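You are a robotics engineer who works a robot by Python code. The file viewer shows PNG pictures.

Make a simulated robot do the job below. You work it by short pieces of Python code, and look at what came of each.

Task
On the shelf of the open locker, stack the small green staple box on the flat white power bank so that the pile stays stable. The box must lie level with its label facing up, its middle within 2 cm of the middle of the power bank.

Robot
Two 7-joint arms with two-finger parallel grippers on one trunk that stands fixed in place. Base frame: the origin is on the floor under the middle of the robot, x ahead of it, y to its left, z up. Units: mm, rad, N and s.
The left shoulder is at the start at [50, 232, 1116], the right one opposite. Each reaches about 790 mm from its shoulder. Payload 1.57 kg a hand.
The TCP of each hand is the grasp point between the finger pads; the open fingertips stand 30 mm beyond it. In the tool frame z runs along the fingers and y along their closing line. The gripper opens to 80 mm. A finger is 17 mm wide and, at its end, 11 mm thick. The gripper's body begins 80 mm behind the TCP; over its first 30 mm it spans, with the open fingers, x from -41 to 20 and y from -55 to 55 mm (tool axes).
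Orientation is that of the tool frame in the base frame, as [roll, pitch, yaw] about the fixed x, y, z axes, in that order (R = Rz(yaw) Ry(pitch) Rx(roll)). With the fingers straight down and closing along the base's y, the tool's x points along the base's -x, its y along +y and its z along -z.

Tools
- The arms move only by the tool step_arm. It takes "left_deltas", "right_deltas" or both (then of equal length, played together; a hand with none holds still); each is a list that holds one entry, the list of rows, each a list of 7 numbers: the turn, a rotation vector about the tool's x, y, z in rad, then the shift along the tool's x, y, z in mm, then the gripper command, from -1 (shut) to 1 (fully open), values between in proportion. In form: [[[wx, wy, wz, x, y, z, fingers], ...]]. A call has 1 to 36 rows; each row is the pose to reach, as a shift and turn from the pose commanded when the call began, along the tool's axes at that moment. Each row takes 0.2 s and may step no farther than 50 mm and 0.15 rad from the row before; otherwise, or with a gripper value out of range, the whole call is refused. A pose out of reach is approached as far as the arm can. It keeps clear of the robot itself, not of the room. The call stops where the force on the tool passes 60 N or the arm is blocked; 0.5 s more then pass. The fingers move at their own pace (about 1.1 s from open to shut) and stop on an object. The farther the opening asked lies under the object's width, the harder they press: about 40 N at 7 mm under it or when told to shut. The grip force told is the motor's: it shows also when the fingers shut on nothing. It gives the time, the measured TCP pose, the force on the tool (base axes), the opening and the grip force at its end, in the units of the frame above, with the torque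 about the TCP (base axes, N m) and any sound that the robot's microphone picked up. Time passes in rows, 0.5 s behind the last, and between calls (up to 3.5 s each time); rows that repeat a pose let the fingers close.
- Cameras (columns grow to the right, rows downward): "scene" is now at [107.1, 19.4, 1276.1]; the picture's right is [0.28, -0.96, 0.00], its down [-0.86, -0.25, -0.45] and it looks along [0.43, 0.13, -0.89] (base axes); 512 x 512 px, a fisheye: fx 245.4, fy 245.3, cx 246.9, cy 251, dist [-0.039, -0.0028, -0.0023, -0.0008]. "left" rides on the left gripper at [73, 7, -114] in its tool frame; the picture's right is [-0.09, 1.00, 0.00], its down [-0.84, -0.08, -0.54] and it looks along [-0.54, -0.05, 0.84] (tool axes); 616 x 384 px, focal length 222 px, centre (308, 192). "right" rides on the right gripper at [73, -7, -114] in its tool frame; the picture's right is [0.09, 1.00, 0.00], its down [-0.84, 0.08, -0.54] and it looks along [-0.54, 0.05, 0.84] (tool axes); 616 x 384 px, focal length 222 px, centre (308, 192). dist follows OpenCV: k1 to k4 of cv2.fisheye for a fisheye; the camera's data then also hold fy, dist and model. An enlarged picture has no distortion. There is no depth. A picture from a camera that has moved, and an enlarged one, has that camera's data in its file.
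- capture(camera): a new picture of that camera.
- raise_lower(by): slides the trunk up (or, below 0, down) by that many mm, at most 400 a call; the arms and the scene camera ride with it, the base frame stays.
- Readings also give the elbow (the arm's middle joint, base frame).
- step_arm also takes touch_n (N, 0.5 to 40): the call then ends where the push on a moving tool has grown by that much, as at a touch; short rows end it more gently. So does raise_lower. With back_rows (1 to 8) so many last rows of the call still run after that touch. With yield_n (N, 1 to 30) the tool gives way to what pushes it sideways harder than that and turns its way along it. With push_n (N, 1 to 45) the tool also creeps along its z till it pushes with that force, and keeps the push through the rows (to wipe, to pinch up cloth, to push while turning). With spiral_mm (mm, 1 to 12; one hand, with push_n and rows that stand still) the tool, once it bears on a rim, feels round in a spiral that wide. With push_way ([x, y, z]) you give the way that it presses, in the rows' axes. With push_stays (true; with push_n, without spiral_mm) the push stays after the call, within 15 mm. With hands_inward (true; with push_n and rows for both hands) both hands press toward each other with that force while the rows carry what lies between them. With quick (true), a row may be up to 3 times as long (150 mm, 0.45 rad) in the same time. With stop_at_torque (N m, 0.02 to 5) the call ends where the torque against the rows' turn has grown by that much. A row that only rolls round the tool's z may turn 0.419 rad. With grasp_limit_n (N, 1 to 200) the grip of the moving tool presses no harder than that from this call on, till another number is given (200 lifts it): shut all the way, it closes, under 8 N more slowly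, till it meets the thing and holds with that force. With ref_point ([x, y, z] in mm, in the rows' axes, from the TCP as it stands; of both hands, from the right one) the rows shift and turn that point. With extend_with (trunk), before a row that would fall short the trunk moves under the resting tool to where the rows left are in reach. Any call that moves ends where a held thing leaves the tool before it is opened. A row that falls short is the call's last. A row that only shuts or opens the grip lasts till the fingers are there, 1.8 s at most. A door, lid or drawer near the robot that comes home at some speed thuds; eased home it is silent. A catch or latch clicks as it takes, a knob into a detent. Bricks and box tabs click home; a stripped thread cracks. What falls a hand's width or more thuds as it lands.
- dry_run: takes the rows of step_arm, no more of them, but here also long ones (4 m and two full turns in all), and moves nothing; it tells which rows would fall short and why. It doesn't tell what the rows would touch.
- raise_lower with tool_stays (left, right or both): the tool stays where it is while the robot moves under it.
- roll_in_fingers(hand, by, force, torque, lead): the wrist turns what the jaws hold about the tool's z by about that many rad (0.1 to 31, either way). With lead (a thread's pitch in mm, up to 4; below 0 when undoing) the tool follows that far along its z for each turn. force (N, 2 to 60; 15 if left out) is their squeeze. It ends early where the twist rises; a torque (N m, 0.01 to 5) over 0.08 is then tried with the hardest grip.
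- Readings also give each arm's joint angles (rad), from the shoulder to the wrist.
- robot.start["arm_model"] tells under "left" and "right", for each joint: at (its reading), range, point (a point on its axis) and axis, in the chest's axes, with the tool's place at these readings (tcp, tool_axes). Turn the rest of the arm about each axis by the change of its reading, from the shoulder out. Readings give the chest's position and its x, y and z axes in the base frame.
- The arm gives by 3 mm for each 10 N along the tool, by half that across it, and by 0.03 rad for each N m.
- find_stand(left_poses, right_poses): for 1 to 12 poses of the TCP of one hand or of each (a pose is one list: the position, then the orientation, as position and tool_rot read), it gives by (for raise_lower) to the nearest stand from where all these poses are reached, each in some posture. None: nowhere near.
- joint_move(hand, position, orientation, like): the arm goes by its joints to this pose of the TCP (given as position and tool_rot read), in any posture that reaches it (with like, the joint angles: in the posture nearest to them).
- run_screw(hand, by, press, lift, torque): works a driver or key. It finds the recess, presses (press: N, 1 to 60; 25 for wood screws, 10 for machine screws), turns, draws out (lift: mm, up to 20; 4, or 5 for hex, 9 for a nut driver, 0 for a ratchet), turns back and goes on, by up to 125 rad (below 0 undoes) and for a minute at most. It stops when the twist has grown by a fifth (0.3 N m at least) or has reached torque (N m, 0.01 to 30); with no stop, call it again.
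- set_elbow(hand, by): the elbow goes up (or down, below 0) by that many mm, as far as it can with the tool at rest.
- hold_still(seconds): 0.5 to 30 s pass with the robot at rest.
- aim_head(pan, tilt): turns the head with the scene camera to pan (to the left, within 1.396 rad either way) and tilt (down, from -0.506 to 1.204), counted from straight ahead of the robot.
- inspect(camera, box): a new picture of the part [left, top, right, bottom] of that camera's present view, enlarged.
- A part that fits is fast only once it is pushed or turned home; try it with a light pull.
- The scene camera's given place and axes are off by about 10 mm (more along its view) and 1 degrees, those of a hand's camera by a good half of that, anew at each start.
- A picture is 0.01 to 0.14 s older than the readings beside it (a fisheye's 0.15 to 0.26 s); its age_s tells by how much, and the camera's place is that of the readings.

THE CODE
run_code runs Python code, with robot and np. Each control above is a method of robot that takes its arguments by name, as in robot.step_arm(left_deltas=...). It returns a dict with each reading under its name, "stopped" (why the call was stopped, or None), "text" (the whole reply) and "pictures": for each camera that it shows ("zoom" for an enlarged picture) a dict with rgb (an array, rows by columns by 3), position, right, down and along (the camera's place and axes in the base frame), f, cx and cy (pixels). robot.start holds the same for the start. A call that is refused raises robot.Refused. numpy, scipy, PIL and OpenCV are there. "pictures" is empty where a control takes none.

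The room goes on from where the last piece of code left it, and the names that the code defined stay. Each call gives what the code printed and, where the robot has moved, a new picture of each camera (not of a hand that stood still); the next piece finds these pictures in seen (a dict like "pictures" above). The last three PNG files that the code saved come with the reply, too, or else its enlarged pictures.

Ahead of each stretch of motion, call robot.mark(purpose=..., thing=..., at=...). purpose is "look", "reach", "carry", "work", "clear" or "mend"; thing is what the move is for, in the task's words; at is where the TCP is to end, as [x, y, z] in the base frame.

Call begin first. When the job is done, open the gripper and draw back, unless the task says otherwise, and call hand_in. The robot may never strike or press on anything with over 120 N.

Request:
begin()

```text
The code runs in /workdir/runs/start0.
clock: 0.0
left_position: [441.5, 173.6, 966.1]
left_tool_rot: [3.141, 0.0, 3.141]
left_contact_force: [0.4, -0.1, -0.2]
left_wrist_torque: [0.0, -0.04, 0.01]
left_gripper_width: 79.8
left_gripper_force: 0.1
left_joint angles: [1.428, 0.672, -1.183, 1.761, 1.515, -1.885, 1.059]
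left_elbow: [290.0, 400.1, 1090.9]
right_position: [311.2, -154.9, 1072.1]
right_tool_rot: [3.141, -0.001, 3.14]
right_contact_force: [0.6, 0.5, -0.1]
right_wrist_torque: [0.01, -0.01, 0.01]
right_gripper_width: 80.1
right_gripper_force: 0.0
right_joint angles: [2.278, 0.78, -1.73, 2.117, -0.969, 1.613, -1.831]
right_elbow: [222.1, -423.8, 1258.7]
trunk travel left (down, up): [-285.0, 158.0]
chest position: [0.5, 1.2, 1116.5]
chest axes: [[1.0, -0.0002, 0.0], [0.0002, 1.0, 0.0], [0.0, 0.0, 1.0]]
head pan, tilt: [0.283, 1.101]
at 0 s; pictures: scene, right, left
```

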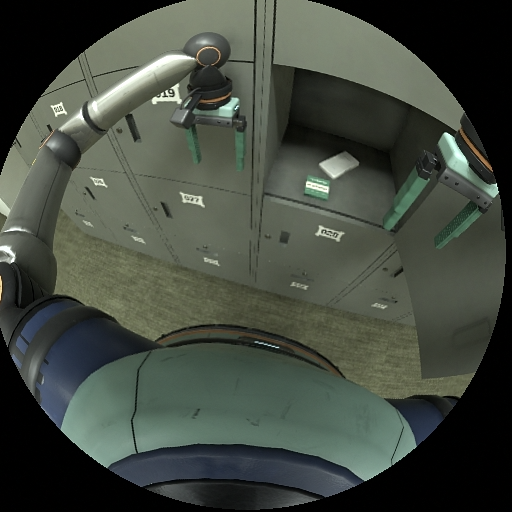

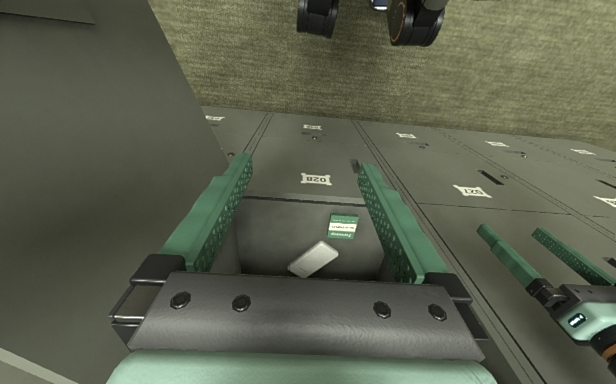

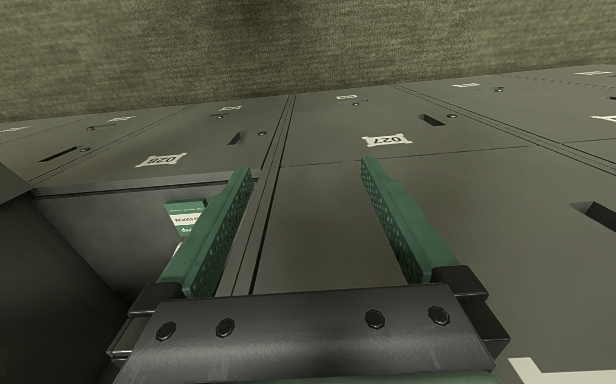

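```python
import numpy as np
print(robot.start.keys())
for k,v in robot.start['pictures'].items():
    print(k,{a:(b if a!='rgb' else b.shape) for a,b in v.items()})
print(robot.start['arm_model'])
z1=robot.inspect(camera='scene',box=[280,120,400,240])
z2=robot.inspect(camera='right',box=[270,190,390,290])
z3=robot.inspect(camera='left',box=[140,170,240,270])
for z in (z1,z2,z3):
    print(z['text'])
    print({a:(b if a!='rgb' else b.shape) for a,b in z['pictures']['zoom'].items()})
```

```text
dict_keys(['stopped', 'text', 'clock', 'left_position', 'left_tool_rot', 'left_contact_force', 'left_wrist_torque', 'left_gripper_width', 'left_gripper_force', 'left_joint angles', 'left_elbow', 'right_position', 'right_tool_rot', 'right_contact_force', 'right_wrist_torque', 'right_gripper_width', 'right_gripper_force', 'right_joint angles', 'right_elbow', 'trunk travel left (down, up)', 'chest position', 'chest axes', 'head pan, tilt', 'pictures', 'arm_model'])
scene {'position': array([ 107.1,   19.4, 1276.1]), 'right': array([ 0.2781, -0.9605,  0.    ]), 'down': array([-0.8569, -0.2481, -0.4518]), 'along': array([ 0.4339,  0.1256, -0.8921]), 'f': 245.4, 'cx': 246.9, 'cy': 251.0, 'fy': 245.3, 'dist': array([-0.039 , -0.0028, -0.0023, -0.0008]), 'model': 'fisheye', 'age_s': 0.229, 'rgb': (512, 512, 3)}
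right {'position': array([ 237.9, -161.1, 1185.9]), 'right': array([-9.250e-02,  9.957e-01, -8.000e-04]), 'down': array([0.8373, 0.0782, 0.5412]), 'along': array([ 0.5389,  0.0494, -0.8409]), 'f': 222.0, 'cx': 308.0, 'cy': 192.0, 'age_s': 0.018, 'rgb': (384, 616, 3)}
left {'position': array([ 368.7,  179.9, 1080.6]), 'right': array([0.0899, 0.9959, 0.    ]), 'down': array([ 0.8364, -0.0755,  0.5429]), 'along': array([ 0.5407, -0.0488, -0.8398]), 'f': 222.0, 'cx': 308.0, 'cy': 192.0, 'age_s': 0.038, 'rgb': (384, 616, 3)}
{'left': {'at': [1.42768, 0.67143, -1.18246, 1.76104, 1.51407, -1.88408, 1.05976], 'range': [[-1.15192, 2.96706], [-0.40143, 2.56563], [-2.56563, 2.56563], [0.03491, 2.51327], [-2.86234, 2.86234], [-2.00713, 2.00713], [-3.00197, 3.00197]], 'point': [[50.0, 167.7, 0.0], [50.0, 232.1, 0.0], [118.5, 287.1, -9.9], [290.7, 400.8, -27.0], [350.8, 334.7, 0.0], [441.1, 174.0, 59.8], [441.1, 173.9, 4.8]], 'axis': [[0.0, -1.0, 0.0], [0.1426, 0.0, 0.9898], [-0.7749, -0.6221, 0.1116], [0.1012, -0.2964, -0.9497], [-0.4661, 0.8292, -0.3085], [-0.8718, -0.4899, 0.0004], [0.0002, 0.0004, 1.0]], 'slides': [False, False, False, False, False, False, False], 'tcp': [441.1, 173.9, -150.2], 'tool_axes': [[-1.0, -0.0008, 0.0002], [-0.0008, 1.0, -0.0004], [-0.0002, -0.0004, -1.0]]}, 'right': {'at': [2.27713, 0.77999, -1.73032, 2.11761, -0.96918, 1.61251, -1.83172], 'range': [[-1.15192, 2.96706], [-0.40143, 2.56563], [-2.56563, 2.56563], [0.03491, 2.51327], [-2.86234, 2.86234], [-2.00713, 2.00713], [-3.00197, 3.00197]], 'point': [[50.0, -167.7, 0.0], [50.0, -232.1, 0.0], [97.8, -294.2, 40.8], [221.9, -425.2, 142.5], [261.2, -341.9, 157.6], [311.3, -154.8, 165.7], [311.3, -154.8, 110.7]], 'axis': [[0.0, -1.0, 0.0], [0.649, 0.0, -0.7608], [0.5408, -0.7033, 0.4614], [-0.5558, 0.1129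, 0.8236], [0.2581, 0.9652, 0.0419], [-0.9661, 0.2583, -0.0001], [0.0001, 0.0001, -1.0]], 'slides': [False, False, False, False, False, False, False], 'tcp': [311.3, -154.8, -44.3], 'tool_axes': [[-1.0, 0.0004, -0.0001], [0.0004, 1.0, 0.0001], [0.0001, 0.0001, -1.0]]}}
2.88 times; it has an f, cx and cy of its own
{'position': array([ 107.1,   19.4, 1276.1]), 'right': array([ 0.2781, -0.9605,  0.    ]), 'down': array([-0.8569, -0.2481, -0.4518]), 'along': array([ 0.4339,  0.1256, -0.8921]), 'f': 707.7, 'cx': -96.4, 'cy': 532.2, 'age_s': 0.229, 'rgb': (512, 512, 3)}
3.84 times; it has an f, cx and cy of its own
{'position': array([ 237.9, -161.1, 1185.9]), 'right': array([-9.250e-02,  9.957e-01, -8.000e-04]), 'down': array([0.8373, 0.0782, 0.5412]), 'along': array([ 0.5389,  0.0494, -0.8409]), 'f': 852.3, 'cx': 223.5, 'cy': 7.7, 'age_s': 0.018, 'rgb': (384, 616, 3)}
3.84 times; it has an f, cx and cy of its own
{'position': array([ 368.7,  179.9, 1080.6]), 'right': array([0.0899, 0.9959, 0.    ]), 'down': array([ 0.8364, -0.0755,  0.5429]), 'along': array([ 0.5407, -0.0488, -0.8398]), 'f': 852.3, 'cx': 761.1, 'cy': 84.5, 'age_s': 0.038, 'rgb': (384, 616, 3)}
at 0 s; pictures: 002_zoom.png, 003_zoom.png, 004_zoom.png
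```

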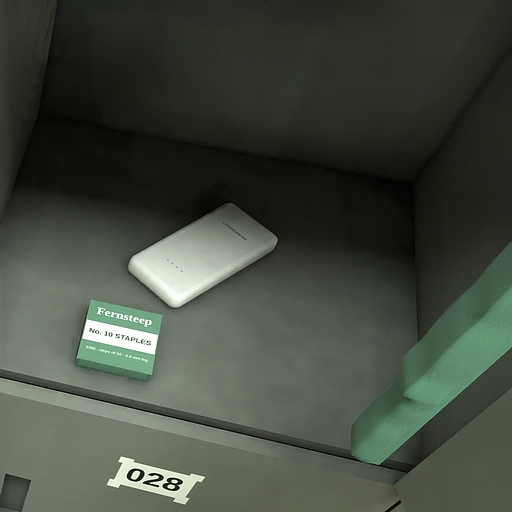

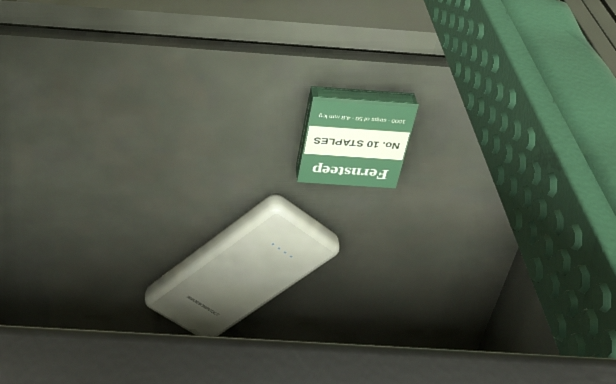

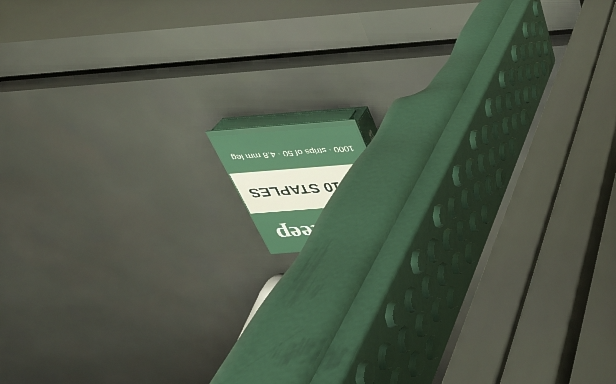

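```python
Z={}
Z['s0']=z1['pictures']['zoom'];Z['r0']=z2['pictures']['zoom'];Z['l0']=z3['pictures']['zoom']
Z['s1']=robot.inspect(camera='scene',box=[298,145,362,205])['pictures']['zoom']
Z['r1']=robot.inspect(camera='right',box=[280,205,370,280])['pictures']['zoom']
Z['l1']=robot.inspect(camera='left',box=[150,190,220,245])['pictures']['zoom']
for k in ('s1','r1','l1'): print({a:(b if a!='rgb' else b.shape) for a,b in Z[k].items()})
```

```text
{'position': array([ 107.1,   19.4, 1276.1]), 'right': array([ 0.2781, -0.9605,  0.    ]), 'down': array([-0.8569, -0.2481, -0.4518]), 'along': array([ 0.4339,  0.1256, -0.8921]), 'f': 1492.2, 'cx': -320.2, 'cy': 783.4, 'age_s': 0.229, 'rgb': (512, 512, 3)}
{'position': array([ 237.9, -161.1, 1185.9]), 'right': array([-9.250e-02,  9.957e-01, -8.000e-04]), 'down': array([0.8373, 0.0782, 0.5412]), 'along': array([ 0.5389,  0.0494, -0.8409]), 'f': 1136.4, 'cx': 221.0, 'cy': -66.6, 'age_s': 0.018, 'rgb': (384, 616, 3)}
{'position': array([ 368.7,  179.9, 1080.6]), 'right': array([0.0899, 0.9959, 0.    ]), 'down': array([ 0.8364, -0.0755,  0.5429]), 'along': array([ 0.5407, -0.0488, -0.8398]), 'f': 1549.6, 'cx': 1166.8, 'cy': 14.0, 'age_s': 0.038, 'rgb': (384, 616, 3)}
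at 0 s; pictures: 005_zoom.png, 006_zoom.png, 007_zoom.png
```

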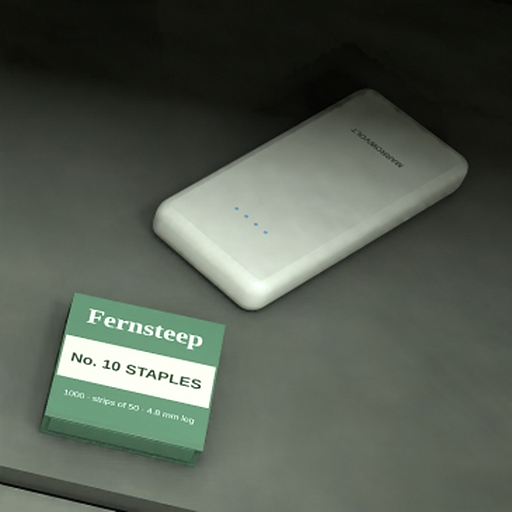

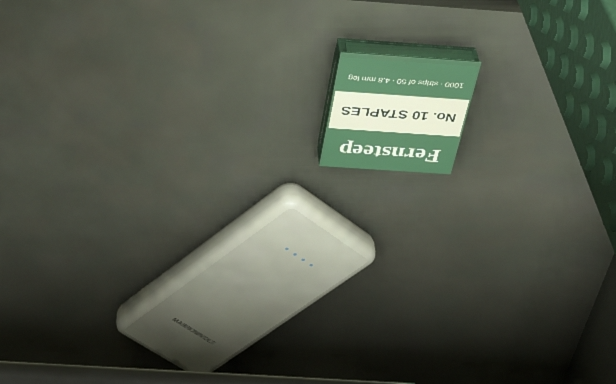

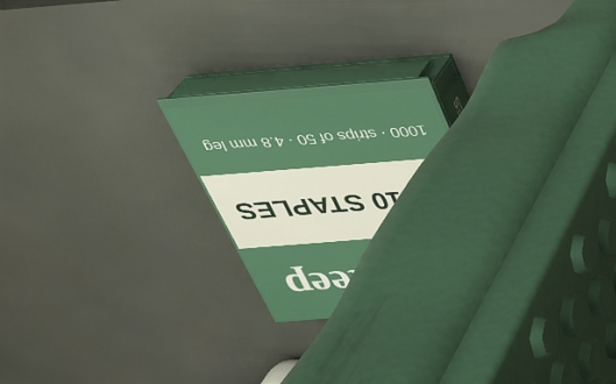

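```python
import cv2
def ray(c,u,v):
    if c.get('model')=='fisheye':
        K=np.array([[c['f'],0,c['cx']],[0,c['fy'],c['cy']],[0,0,1]])
        p=cv2.fisheye.undistortPoints(np.array([[[u,v]]],float),K,np.array(c['dist']))[0,0]
        x,y=p
    else:
        x=(u-c['cx'])/c['f'];y=(v-c['cy'])/c['f']
    d=c['along']+x*c['right']+y*c['down']
    return np.array(c['position'],float),d/np.linalg.norm(d)
def tri(*obs):
    A=np.zeros((3,3));b=np.zeros(3);rs=[]
    for c,u,v in obs:
        o,d=ray(Z[c] if isinstance(c,str) else c,u,v);M=np.eye(3)-np.outer(d,d);A+=M;b+=M@o;rs.append((o,M))
    p=np.linalg.solve(A,b)
    return p.round(1),[round(float(np.linalg.norm(M@(p-o))),1) for o,M in rs]
def onplane(c,u,v,val,ax=2):
    o,d=ray(Z[c] if isinstance(c,str) else c,u,v);return (o+d*(val-o[ax])/d[ax]).round(1)
def proj(c,p):
    c=Z[c] if isinstance(c,str) else c
    q=np.array(p)-c['position'];x,y,z=q@c['right'],q@c['down'],q@c['along']
    if c.get('model')=='fisheye':
        r=np.hypot(x,y);th=np.arctan2(r,z);k=c['dist'];td=th*(1+k[0]*th**2+k[1]*th**4+k[2]*th**6+k[3]*th**8)
        return np.array([c['cx']+c['f']*td*x/r,c['cy']+c['fy']*td*y/r])
    return np.array([c['cx']+c['f']*x/z,c['cy']+c['f']*y/z])
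obs={'BL':[('s1',75,293),('r1',450,174)],
'BR':[('s1',225,325),('r1',320,165),('l1',277,322)],
'FR':[('s1',203,451),('r1',339,52),('l1',158,99)],
'FL':[('s1',44,415),('r1',481,62),('l1',428,77)],
'FRb':[('s1',196,467),('r1',337,38),('l1',186,76)],
'FLb':[('s1',39,432),('r1',476,47),('l1',451,54)],
'led1':[('s1',236.5,208.5),('r1',311,265)],
'led4':[('s1',265.5,232.5),('r1',287,249)],
'T':[('s1',353,130),('r1',214,343)],
'M':[('s1',402,165),('r1',174,319)],
}
for k,o in obs.items():
    print(k,tri(*o), tri(*o[1:]) if len(o)==3 else '')
from PIL import Image
s=robot.start['pictures']['scene'];Z['S']=s;Z['R']=robot.start['pictures']['right'];Z['L']=robot.start['pictures']['left']
Z['s2']=robot.inspect(camera='scene',box=[240,40,450,250])['pictures']['zoom']
Z['s3']=robot.inspect(camera='scene',box=[370,180,511,400])['pictures']['zoom']
Image.fromarray(s['rgb']).resize((1280,1280),Image.BICUBIC).save('scene_big.png')
Image.fromarray(Z['s2']['rgb']).resize((1024,1024),Image.BICUBIC).save('s2.png')
Image.fromarray(Z['R']['rgb']).resize((1232,768),Image.BICUBIC).save('R.png')
```

```text
BL (array([628. , -12.2, 782.5]), [2.0, 2.0]) 
BR (array([630.8, -77.3, 782.2]), [1.0, 3.9, 3.8]) (array([630.7, -76.7, 782.3]), [3.8, 3.8])
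FR (array([560.4, -78.1, 780.2]), [0.6, 2.9, 3.4]) (array([560.5, -77.9, 780.6]), [3.2, 3.2])
FL (array([560.3, -11.6, 780.4]), [0.7, 3.0, 3.2]) (array([560.3, -12. , 780.3]), [3.1, 3.1])
FRb (array([561.5, -78.2, 768.7]), [0.9, 3.1, 3.7]) (array([561.6, -77.7, 769.2]), [3.4, 3.4])
FLb (array([561.7, -11.5, 768. ]), [0.5, 3.3, 3.6]) (array([561.7, -11.8, 768.1]), [3.4, 3.4])
led1 (array([689.7, -73.2, 791.2]), [2.2, 2.2]) 
led4 (array([677.3, -87.1, 792.3]), [1.9, 1.9]) 
T (array([ 748.6, -117.7,  796.7]), [2.3, 2.3]) 
M (array([ 728.8, -140.3,  798.7]), [2.4, 2.4])
at 0 s; pictures: scene_big.png, s2.png, R.png
```

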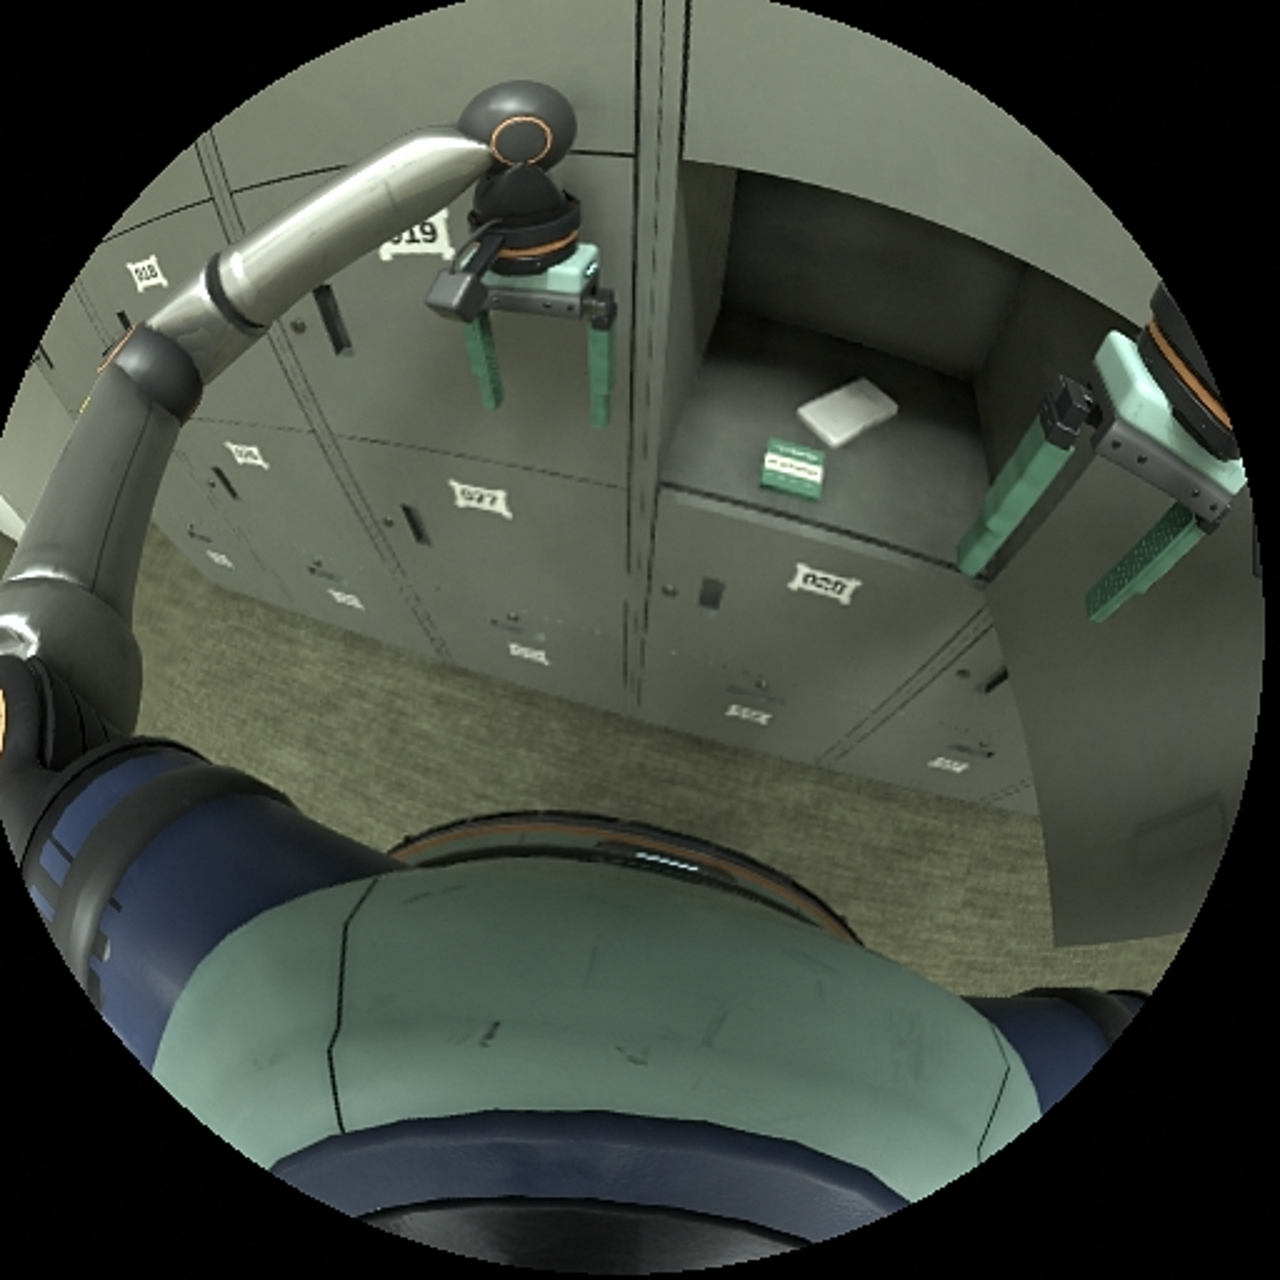

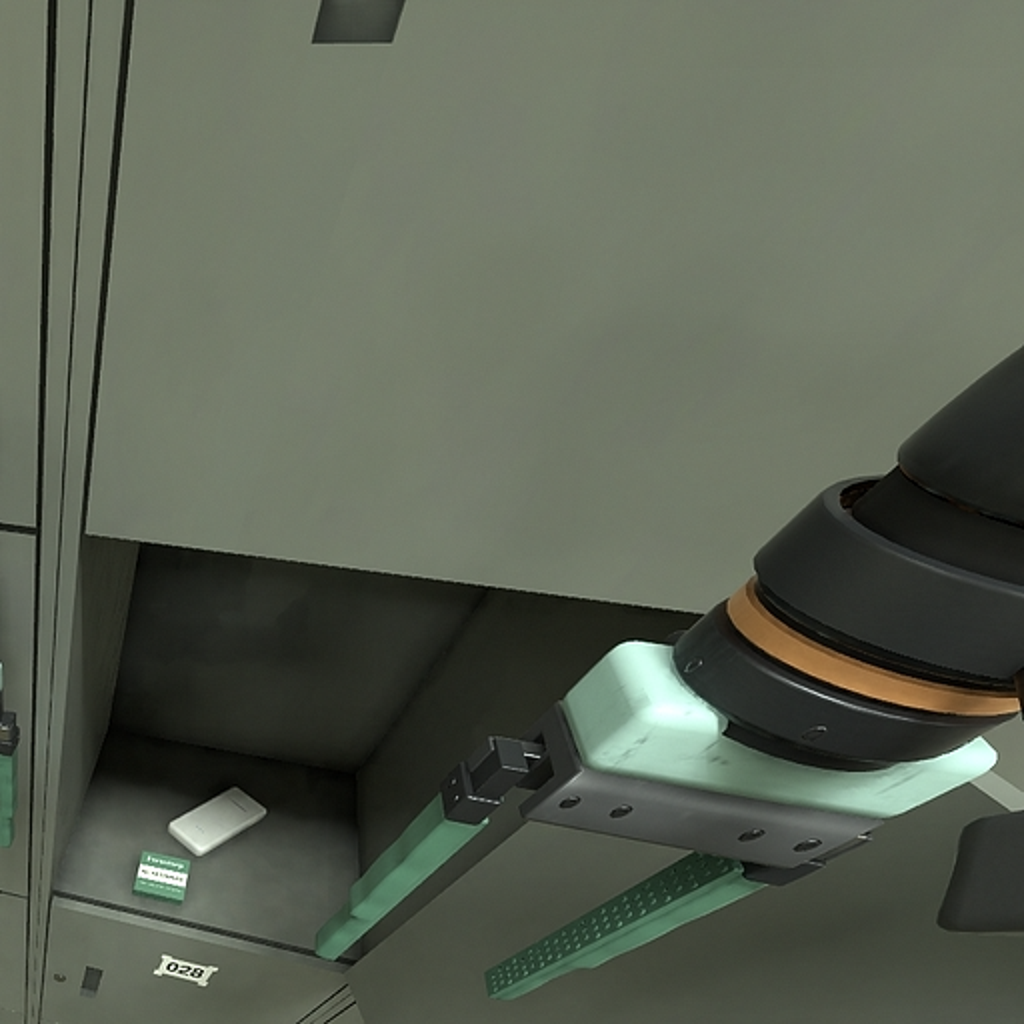

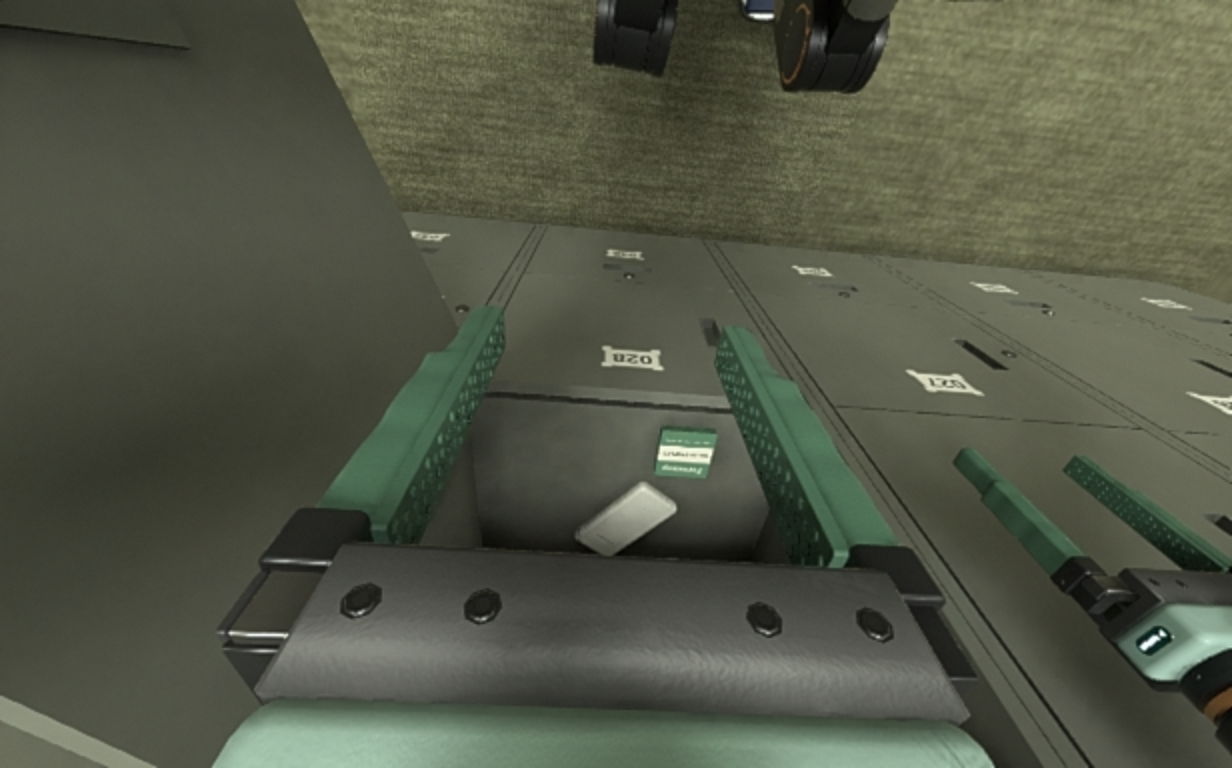

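```python
S=lambda u,v:('S',(u+.5)/2.5-.5,(v+.5)/2.5-.5)
Rr=lambda u,v:('R',(u+.5)/2-.5,(v+.5)/2-.5)
print('028',tri(S(825,584),Rr(632,358),('L',161,160)))
print('027',tri(S(480,498),Rr(945,382),('L',386,141)))
for x0 in (505,512,520):
    print('x0',x0)
    for n,(u,v) in dict(TL=(86,534),TR=(700,614),BL=(50,902),BR=(345,972)).items():
        print(n,onplane('s2',u/2,v/2,x0,0))
for z0 in (760,768):
    print('z0',z0)
    for n,(u,v) in dict(backL=(38,117),backR=(413,181),frontR=(415,466),frontL=(0,368)).items():
        print(n,onplane('s0',u,v,z0))
    print('door', onplane(*S(985,597),z0),onplane(*S(1056,946),z0),onplane(*Rr(296,0),z0),onplane(*Rr(455,330),z0))
    for n,(u,v) in dict(a=(150,215),b=(257,301),c=(474,163),d=(368,86)).items():
        print('pb',n,onplane('s1',u,v,z0+12))
```

```text
028 (array([ 518.6, -115.8,  687.2]), [1.9, 2.9, 4.6])
027 (array([525.5, 318. , 675.8]), [7.0, 5.7, 5.3])
x0 505
TL [ 505.    90.  1145.4]
TR [ 505.  -253.4 1144. ]
BL [505.   91.2 783.1]
BR [ 505.  -285.3  777.8]
x0 512
TL [ 512.    91.2 1143.1]
TR [ 512.  -258.2 1141.7]
BL [512.   92.5 774.4]
BR [ 512.  -290.6  769. ]
x0 520
TL [ 520.    92.6 1140.5]
TR [ 520.  -263.6 1139. ]
BL [520.   93.9 764.5]
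BR [ 520.  -296.7  759. ]
z0 760
backL [921.5  92.4 760. ]
backR [ 925.7 -322.6  760. ]
frontR [ 541.3 -311.7  760. ]
frontL [546.7  53.7 760. ]
door [ 511.6 -295.5  760. ] [ 137.1 -429.1  760. ] [ 199.  -400.9  760. ] [ 458.5 -312.5  760. ]
pb a [700.8 -38.4 772. ]
pb b [660.2 -92.6 772. ]
pb c [ 778.6 -182.8  772. ]
pb d [ 819.7 -129.7  772. ]
z0 768
backL [908.9  91.3 768. ]
backR [ 913.  -317.3  768. ]
frontR [ 534.6 -306.6  768. ]
frontL [539.9  53.2 768. ]
door [ 505.3 -290.6  768. ] [ 136.6 -422.2  768. ] [ 199.8 -396.4  768. ] [ 454.3 -309.6  768. ]
pb a [691.3 -37.5 780. ]
pb b [651.4 -90.8 780. ]
pb c [ 768.  -179.6  780. ]
pb d [ 808.4 -127.3  780. ]
at 0 s; pictures: none, as the robot has not moved
```

```python
from scipy.spatial.transform import Rotation as Rot, Slerp
am=robot.start['arm_model']['right']
q0=np.array(am['at']);P0=np.array(am['point']);A0=np.array(am['axis']);rng=np.array(am['range'])
chest=np.array(robot.start['chest position'])
def fk(q,chest=chest):
    R=np.eye(3);t=np.zeros(3);pts=[];axs=[]
    for i in range(7):
        p=R@P0[i]+t;a=R@A0[i];a/=np.linalg.norm(a);pts.append(p+chest);axs.append(a)
        Ri=Rot.from_rotvec(a*(q[i]-q0[i])).as_matrix()
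        R=Ri@R;t=Ri@(t-p)+p
    return R@np.array(am['tcp'])+t+chest,R@np.array(am['tool_axes']).T,np.array(pts),np.array(axs)
def toolR(pitch,yaw=0):
    p=np.radians(pitch);z=np.array([np.cos(p),0,-np.sin(p)]);y=np.array([0,1.,0]);x=np.cross(y,z)
    return Rot.from_euler('z',yaw,degrees=True).as_matrix()@np.c_[x,y,z]
def rows_from(p0,R0,poses):
    return [[*Rot.from_matrix(R0.T@R).as_rotvec(),*(R0.T@(np.array(p)-p0)),g] for p,R,g in poses]
cp=np.array(robot.start['right_position']);cR=Rot.from_euler('xyz',robot.start['right_tool_rot']).as_matrix()
poses=[([500,-45,900],toolR(45),1),([578,-45,795],toolR(45),1),([578,-45,840],toolR(45),1),([713,-110,840],toolR(45),1),([713,-110,808],toolR(45),1)]
r=robot.dry_run(right_deltas=[np.array(rows_from(cp,cR,poses)).tolist()])
print(r)
Image.fromarray(Z['s3']['rgb']).resize((1024,1024),Image.BICUBIC).save('s3.png')
print({a:(b if a!='rgb' else b.shape) for a,b in Z['s3'].items()})
for uv in [(0,697),(0,722),(155,767),(100,767)]:
    print(onplane(*Rr(*uv),1140))
for uv in [(990,775),(1023,795),(968,783),(1000,812)]:
    print(onplane('s2',uv[0]/2,uv[1]/2,1140))
```

```text
{'stopped': None, 'text': 'every row is in reach', 'every row is in reach': '', 'pictures': {}}
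{'position': array([ 107.1,   19.4, 1276.1]), 'right': array([ 0.2781, -0.9605,  0.    ]), 'down': array([-0.8569, -0.2481, -0.4518]), 'along': array([ 0.4339,  0.1256, -0.8921]), 'f': 119.4, 'cx': 255.8, 'cy': 255.8, 'age_s': 0.229, 'rgb': (512, 512, 3)}
[ 363.6 -288.9 1140. ]
[ 377.6 -297.6 1140. ]
[ 404.4 -273.8 1140. ]
[ 405.9 -289.  1140. ]
[ 397.3 -334.5 1140. ]
[ 385.9 -340.  1140. ]
[ 388.5 -322.2 1140. ]
[ 370.8 -324.3 1140. ]
at 0 s; pictures: scene, s3.png
```

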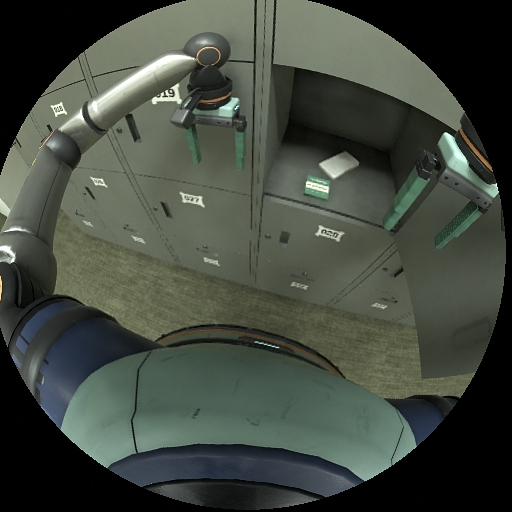

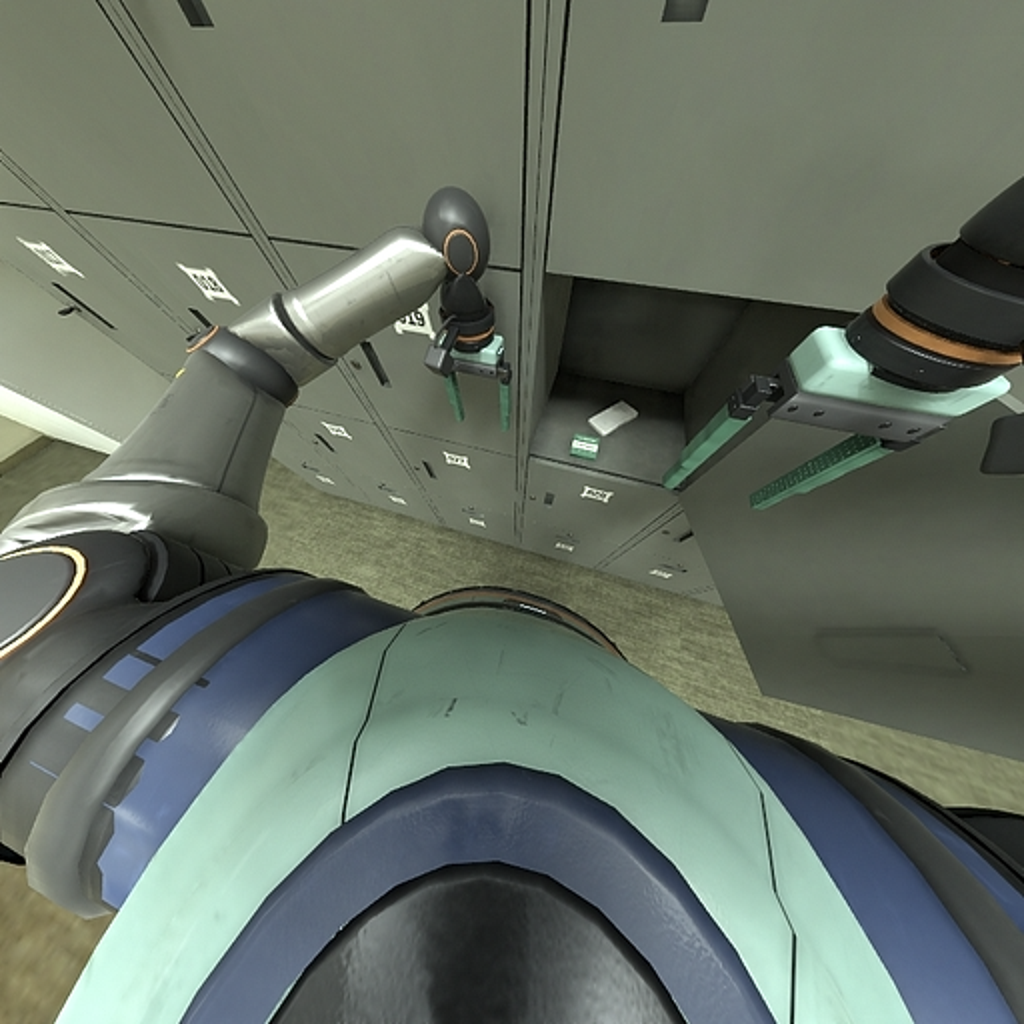

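```python
def ik(q,p,R,chest=chest):
    q=q.copy()
    for _ in range(60):
        t,Rc,pts,axs=fk(q,chest)
        e=np.r_[(p-t)/1000,Rot.from_matrix(R@Rc.T).as_rotvec()]
        if np.linalg.norm(e)<1e-5:break
        J=np.r_[np.cross(axs,(t-pts)/1000).T,axs.T]
        q=np.clip(q+J.T@np.linalg.solve(J@J.T+1e-6*np.eye(6),e),rng[:,0],rng[:,1])
    return q
DA=np.array([510,-292.]);DB=np.array([137,-424.])
def ddoor(p):
    d=DB-DA;t=np.clip((p[:2]-DA)@d/(d@d),0,1);c=DA+t*d
    return np.linalg.norm(np.r_[p[:2]-c,p[2]-np.clip(p[2],765,1135)])
def clear(q,chest=chest):
    t,R,pts,_=fk(q,chest)
    up=min(ddoor(pts[1]+(pts[3]-pts[1])*s) for s in np.linspace(0,1,15))
    fo=min(ddoor(pts[3]+(pts[5]-pts[3])*s) for s in np.linspace(0,1,15))
    return round(up),round(fo)
def bez(ps,s):
    ps=[np.array(p,float) for p in ps]
    while len(ps)>1: ps=[a*(1-s)+b*s for a,b in zip(ps[:-1],ps[1:])]
    return ps[0]
def sim(q,poses,every=2,chest=chest):
    for i,(p,R,g) in enumerate(poses):
        q=ik(q,np.array(p,float),R,chest);t,_,pts,_=fk(q,chest)
        if i%every==every-1: print(np.round(t),'el',pts[3].round(),'wr',pts[5].round(),clear(q,chest),q.round(2))
    return q
def path(ps,R0,R1,n,g=1,ease=True):
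    sl=Slerp([0,1],Rot.from_matrix([R0,R1]));out=[]
    for i in range(1,n+1):
        s=i/n
        if ease: s=0.5*s+0.5*(3*s*s-2*s**3)
        out.append((bez(ps,s),sl(s).as_matrix(),g))
    return out
print(clear(q0))
for mid in ([405,-100,980],[470,-45,1070]):
    print(mid)
    q=sim(q0,path([cp,mid,[535,-45,860]],cR,toolR(45),20,ease=False))
    q=sim(q,path([[535,-45,860],[578,-45,795]],toolR(45),toolR(45),4))
    q=sim(q,path([[578,-45,795],[578,-45,880],[713,-110,880],[713,-110,810]],toolR(45),toolR(45),8))
```

```text
(92, 126)
[405, -100, 980]
[ 330. -144. 1053.] el [ 231. -417. 1257.] wr [ 314. -144. 1263.] (92, 123) [ 2.25  0.75 -1.76  2.14 -1.08  1.54 -1.8 ]
[ 350. -133. 1034.] el [ 242. -408. 1255.] wr [ 318. -133. 1242.] (92, 118) [ 2.21  0.71 -1.8   2.15 -1.21  1.46 -1.76]
[ 371. -122. 1014.] el [ 254. -398. 1251.] wr [ 322. -122. 1219.] (92, 113) [ 2.18  0.67 -1.84  2.16 -1.34  1.39 -1.71]
[ 392. -111.  994.] el [ 266. -385. 1246.] wr [ 327. -111. 1194.] (93, 107) [ 2.14  0.61 -1.88  2.15 -1.49  1.32 -1.65]
[ 414. -100.  973.] el [ 279. -371. 1239.] wr [ 334. -100. 1167.] (91, 101) [ 2.09  0.56 -1.93  2.13 -1.64  1.26 -1.58]
[437. -89. 952.] el [ 293. -356. 1230.] wr [ 342.  -89. 1139.] (88, 93) [ 2.04  0.5  -1.98  2.09 -1.79  1.22 -1.5 ]
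[460. -78. 929.] el [ 306. -339. 1217.] wr [ 351.  -78. 1109.] (83, 84) [ 1.98  0.44 -2.03  2.04 -1.95  1.18 -1.43]
[484. -67. 907.] el [ 319. -321. 1200.] wr [ 361.  -67. 1077.] (75, 75) [ 1.91  0.37 -2.07  1.97 -2.1   1.15 -1.35]
[509. -56. 884.] el [ 330. -303. 1180.] wr [ 373.  -56. 1043.] (67, 67) [ 1.83  0.31 -2.11  1.88 -2.25  1.13 -1.29]
[535. -45. 860.] el [ 338. -284. 1157.] wr [ 387.  -45. 1009.] (68, 68) [ 1.75  0.24 -2.15  1.77 -2.39  1.11 -1.23]
[556. -45. 828.] el [ 342. -274. 1133.] wr [408. -45. 976.] (73, 73) [ 1.67  0.2  -2.18  1.63 -2.43  1.04 -1.24]
[578. -45. 795.] el [ 344. -262. 1108.] wr [430. -45. 944.] (84, 84) [ 1.58  0.16 -2.2   1.47 -2.46  0.96 -1.26]
[592. -52. 836.] el [ 342. -272. 1136.] wr [444. -52. 985.] (75, 75) [ 1.68  0.2  -2.17  1.5  -2.36  0.94 -1.35]
[645. -78. 861.] el [ 341. -276. 1143.] wr [ 497.  -77. 1009.] (72, 72) [ 1.7   0.21 -2.17  1.31 -2.21  0.81 -1.57]
[ 699. -103.  844.] el [ 344. -260. 1114.] wr [ 550. -103.  992.] (86, 86) [ 1.6   0.15 -2.17  0.98 -2.06  0.66 -1.83]
[ 713. -110.  810.] el [ 343. -243. 1082.] wr [ 565. -110.  959.] (102, 102) [ 1.49  0.1  -2.17  0.78 -2.01  0.58 -1.93]
[470, -45, 1070]
[ 342. -134. 1070.] el [ 237. -405. 1265.] wr [ 326. -134. 1279.] (100, 131) [ 2.26  0.7  -1.74  2.05 -1.06  1.56 -1.83]
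[ 371. -115. 1063.] el [ 250. -387. 1267.] wr [ 338. -115. 1270.] (106, 132) [ 2.23  0.62 -1.77  2.   -1.16  1.5  -1.82]
[ 398.  -99. 1052.] el [ 262. -371. 1267.] wr [ 349.  -99. 1256.] (111, 132) [ 2.2   0.56 -1.79  1.96 -1.26  1.44 -1.79]
[ 423.  -85. 1037.] el [ 274. -356. 1264.] wr [ 358.  -85. 1237.] (113, 130) [ 2.17  0.5  -1.83  1.94 -1.37  1.38 -1.76]
[ 447.  -72. 1018.] el [ 285. -342. 1258.] wr [ 366.  -72. 1212.] (114, 126) [ 2.14  0.45 -1.87  1.92 -1.5   1.31 -1.71]
[468. -63. 995.] el [ 295. -329. 1249.] wr [ 373.  -63. 1182.] (113, 119) [ 2.09  0.4  -1.93  1.9  -1.64  1.24 -1.64]
[488. -55. 967.] el [ 306. -317. 1236.] wr [ 378.  -55. 1146.] (108, 111) [ 2.04  0.36 -1.99  1.89 -1.8   1.18 -1.55]
[505. -49. 936.] el [ 318. -304. 1219.] wr [ 382.  -49. 1106.] (99, 99) [ 1.97  0.31 -2.05  1.86 -1.98  1.13 -1.44]
[521. -46. 900.] el [ 329. -291. 1195.] wr [ 385.  -46. 1060.] (86, 86) [ 1.88  0.26 -2.12  1.83 -2.17  1.1  -1.32]
[535. -45. 860.] el [ 338. -279. 1165.] wr [ 387.  -45. 1009.] (76, 76) [ 1.78  0.22 -2.18  1.77 -2.37  1.09 -1.2 ]
[556. -45. 828.] el [ 342. -269. 1140.] wr [408. -45. 976.] (78, 78) [ 1.69  0.18 -2.21  1.63 -2.42  1.02 -1.21]
[578. -45. 795.] el [ 344. -257. 1115.] wr [430. -45. 944.] (88, 88) [ 1.61  0.14 -2.24  1.47 -2.45  0.94 -1.23]
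[592. -52. 836.] el [ 342. -268. 1142.] wr [444. -52. 985.] (79, 79) [ 1.7   0.18 -2.21  1.5  -2.35  0.92 -1.32]
[645. -78. 861.] el [ 341. -272. 1149.] wr [ 497.  -77. 1009.] (76, 76) [ 1.72  0.19 -2.21  1.31 -2.19  0.79 -1.55]
[ 699. -103.  844.] el [ 345. -257. 1118.] wr [ 550. -103.  992.] (88, 88) [ 1.62  0.14 -2.21  0.98 -2.03  0.64 -1.81]
[ 713. -110.  810.] el [ 344. -240. 1085.] wr [ 565. -110.  959.] (104, 104) [ 1.5   0.09 -2.21  0.78 -1.98  0.56 -1.92]
at 0 s; pictures: none, as the robot has not moved
```

```python
cmd={'p':cp.copy(),'R':cR.copy()}
def go(poses,**kw):
    r=robot.step_arm(right_deltas=[np.array(rows_from(cmd['p'],cmd['R'],poses)).tolist()],**kw)
    if r['stopped']:
        cmd['p']=np.array(r['right_position']);cmd['R']=Rot.from_euler('xyz',r['right_tool_rot']).as_matrix()
    else:
        cmd['p']=np.array(poses[-1][0],float);cmd['R']=poses[-1][1]
    print('stopped',r['stopped']);print('\n'.join(l for l in r['text'].split('\n') if not l.startswith('left')))
    print('door clearance',clear(np.array(r['right_joint angles']),np.array(r['chest position'])))
    return r
full=path([cp,[470,-45,1070],[535,-45,860]],cR,toolR(45),16,ease=False)
robot.mark(purpose='reach',thing='small green staple box',at=[578,-45,795])
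r=go(full[:7])
qq=sim(q0,full[:7],every=7)
```

```text
stopped None
clock: 1.9
right_position: [432.8, -80.4, 1030.5]
right_tool_rot: [3.141, 0.344, 3.137]
right_contact_force: [-0.9, -0.1, -0.1]
right_wrist_torque: [-0.05, 0.01, -0.01]
right_gripper_width: 80.1
right_gripper_force: 0.0
right_joint angles: [2.149, 0.482, -1.829, 1.923, -1.426, 1.361, -1.74]
right_elbow: [278.3, -353.2, 1257.8]
right joints allow a turn about the tool's z of: [5.061, -1.222]
trunk travel left (down, up): [-285.0, 158.0]
chest position: [-0.8, -1.0, 1115.6]
chest axes: [[1.0, 0.0, 0.0002], [0.0, 1.0, 0.0002], [-0.0002, -0.0002, 1.0]]
head pan, tilt: [0.283, 1.101]
door clearance (111, 126)
[ 432.  -80. 1030.] el [ 278. -351. 1262.] wr [ 362.  -80. 1228.] (114, 129) [ 2.16  0.48 -1.85  1.93 -1.42  1.35 -1.74]
at 2 s; pictures: scene, right
```

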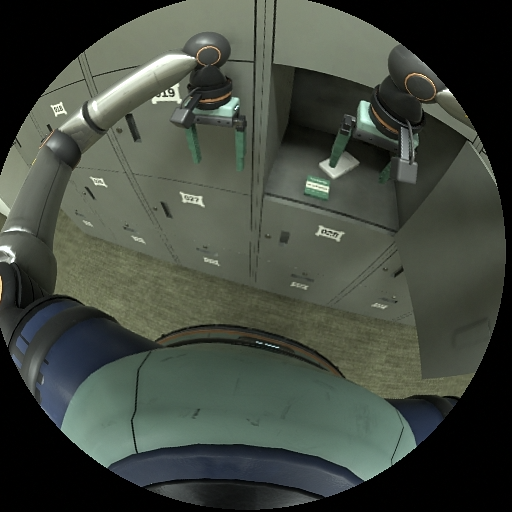

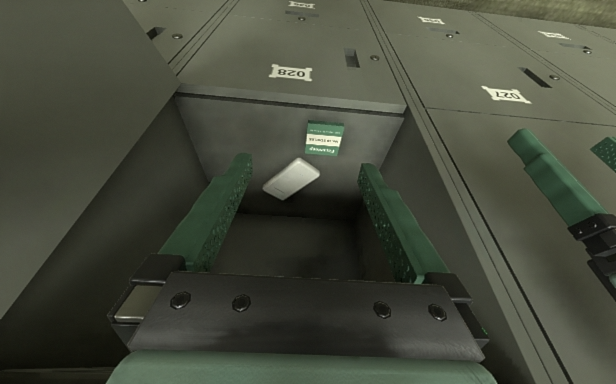

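```python
Z['S2']=seen['scene'];Z['R2']=seen['right']
Z['r2']=robot.inspect(camera='right',box=[255,112,355,206])['pictures']['zoom']
Image.fromarray(Z['r2']['rgb']).resize((1232,768),Image.BICUBIC).save('r2.png')
Image.fromarray(Z['S2']['rgb']).resize((1280,1280),Image.BICUBIC).save('scene_big.png')
# elbow radius from the left arm
el=np.array(robot.start['left_elbow']);print(proj('S',el)*2.5)
for uv in [(105,360),(200,395),(145,323),(180,420)]:
    o,d=ray(Z['S'],*S(*uv)[1:]);print(np.linalg.norm(np.cross(el-o,d)))
print('door top',onplane('S2',471,141,1130),onplane('S2',497,178,1130))
print('door bottom',onplane('R2',180,85,765),onplane('R2',123,0,765))
print('shelf front',onplane('R2',176,96,765),onplane('R2',404,117,765))
```

```text
[154.55670636 381.3991985 ]
47.29900810268141
38.40973221368728
45.384516586633595
36.12299818949031
door top [ 549.8 -332.5 1130. ] [ 460.1 -374.6 1130. ]
door bottom [ 522.2 -287.2  765. ] [ 418.7 -318.7  765. ]
shelf front [ 542.4 -301.   765. ] [540.3  92.  765. ]
at 2 s; pictures: r2.png, scene_big.png
```

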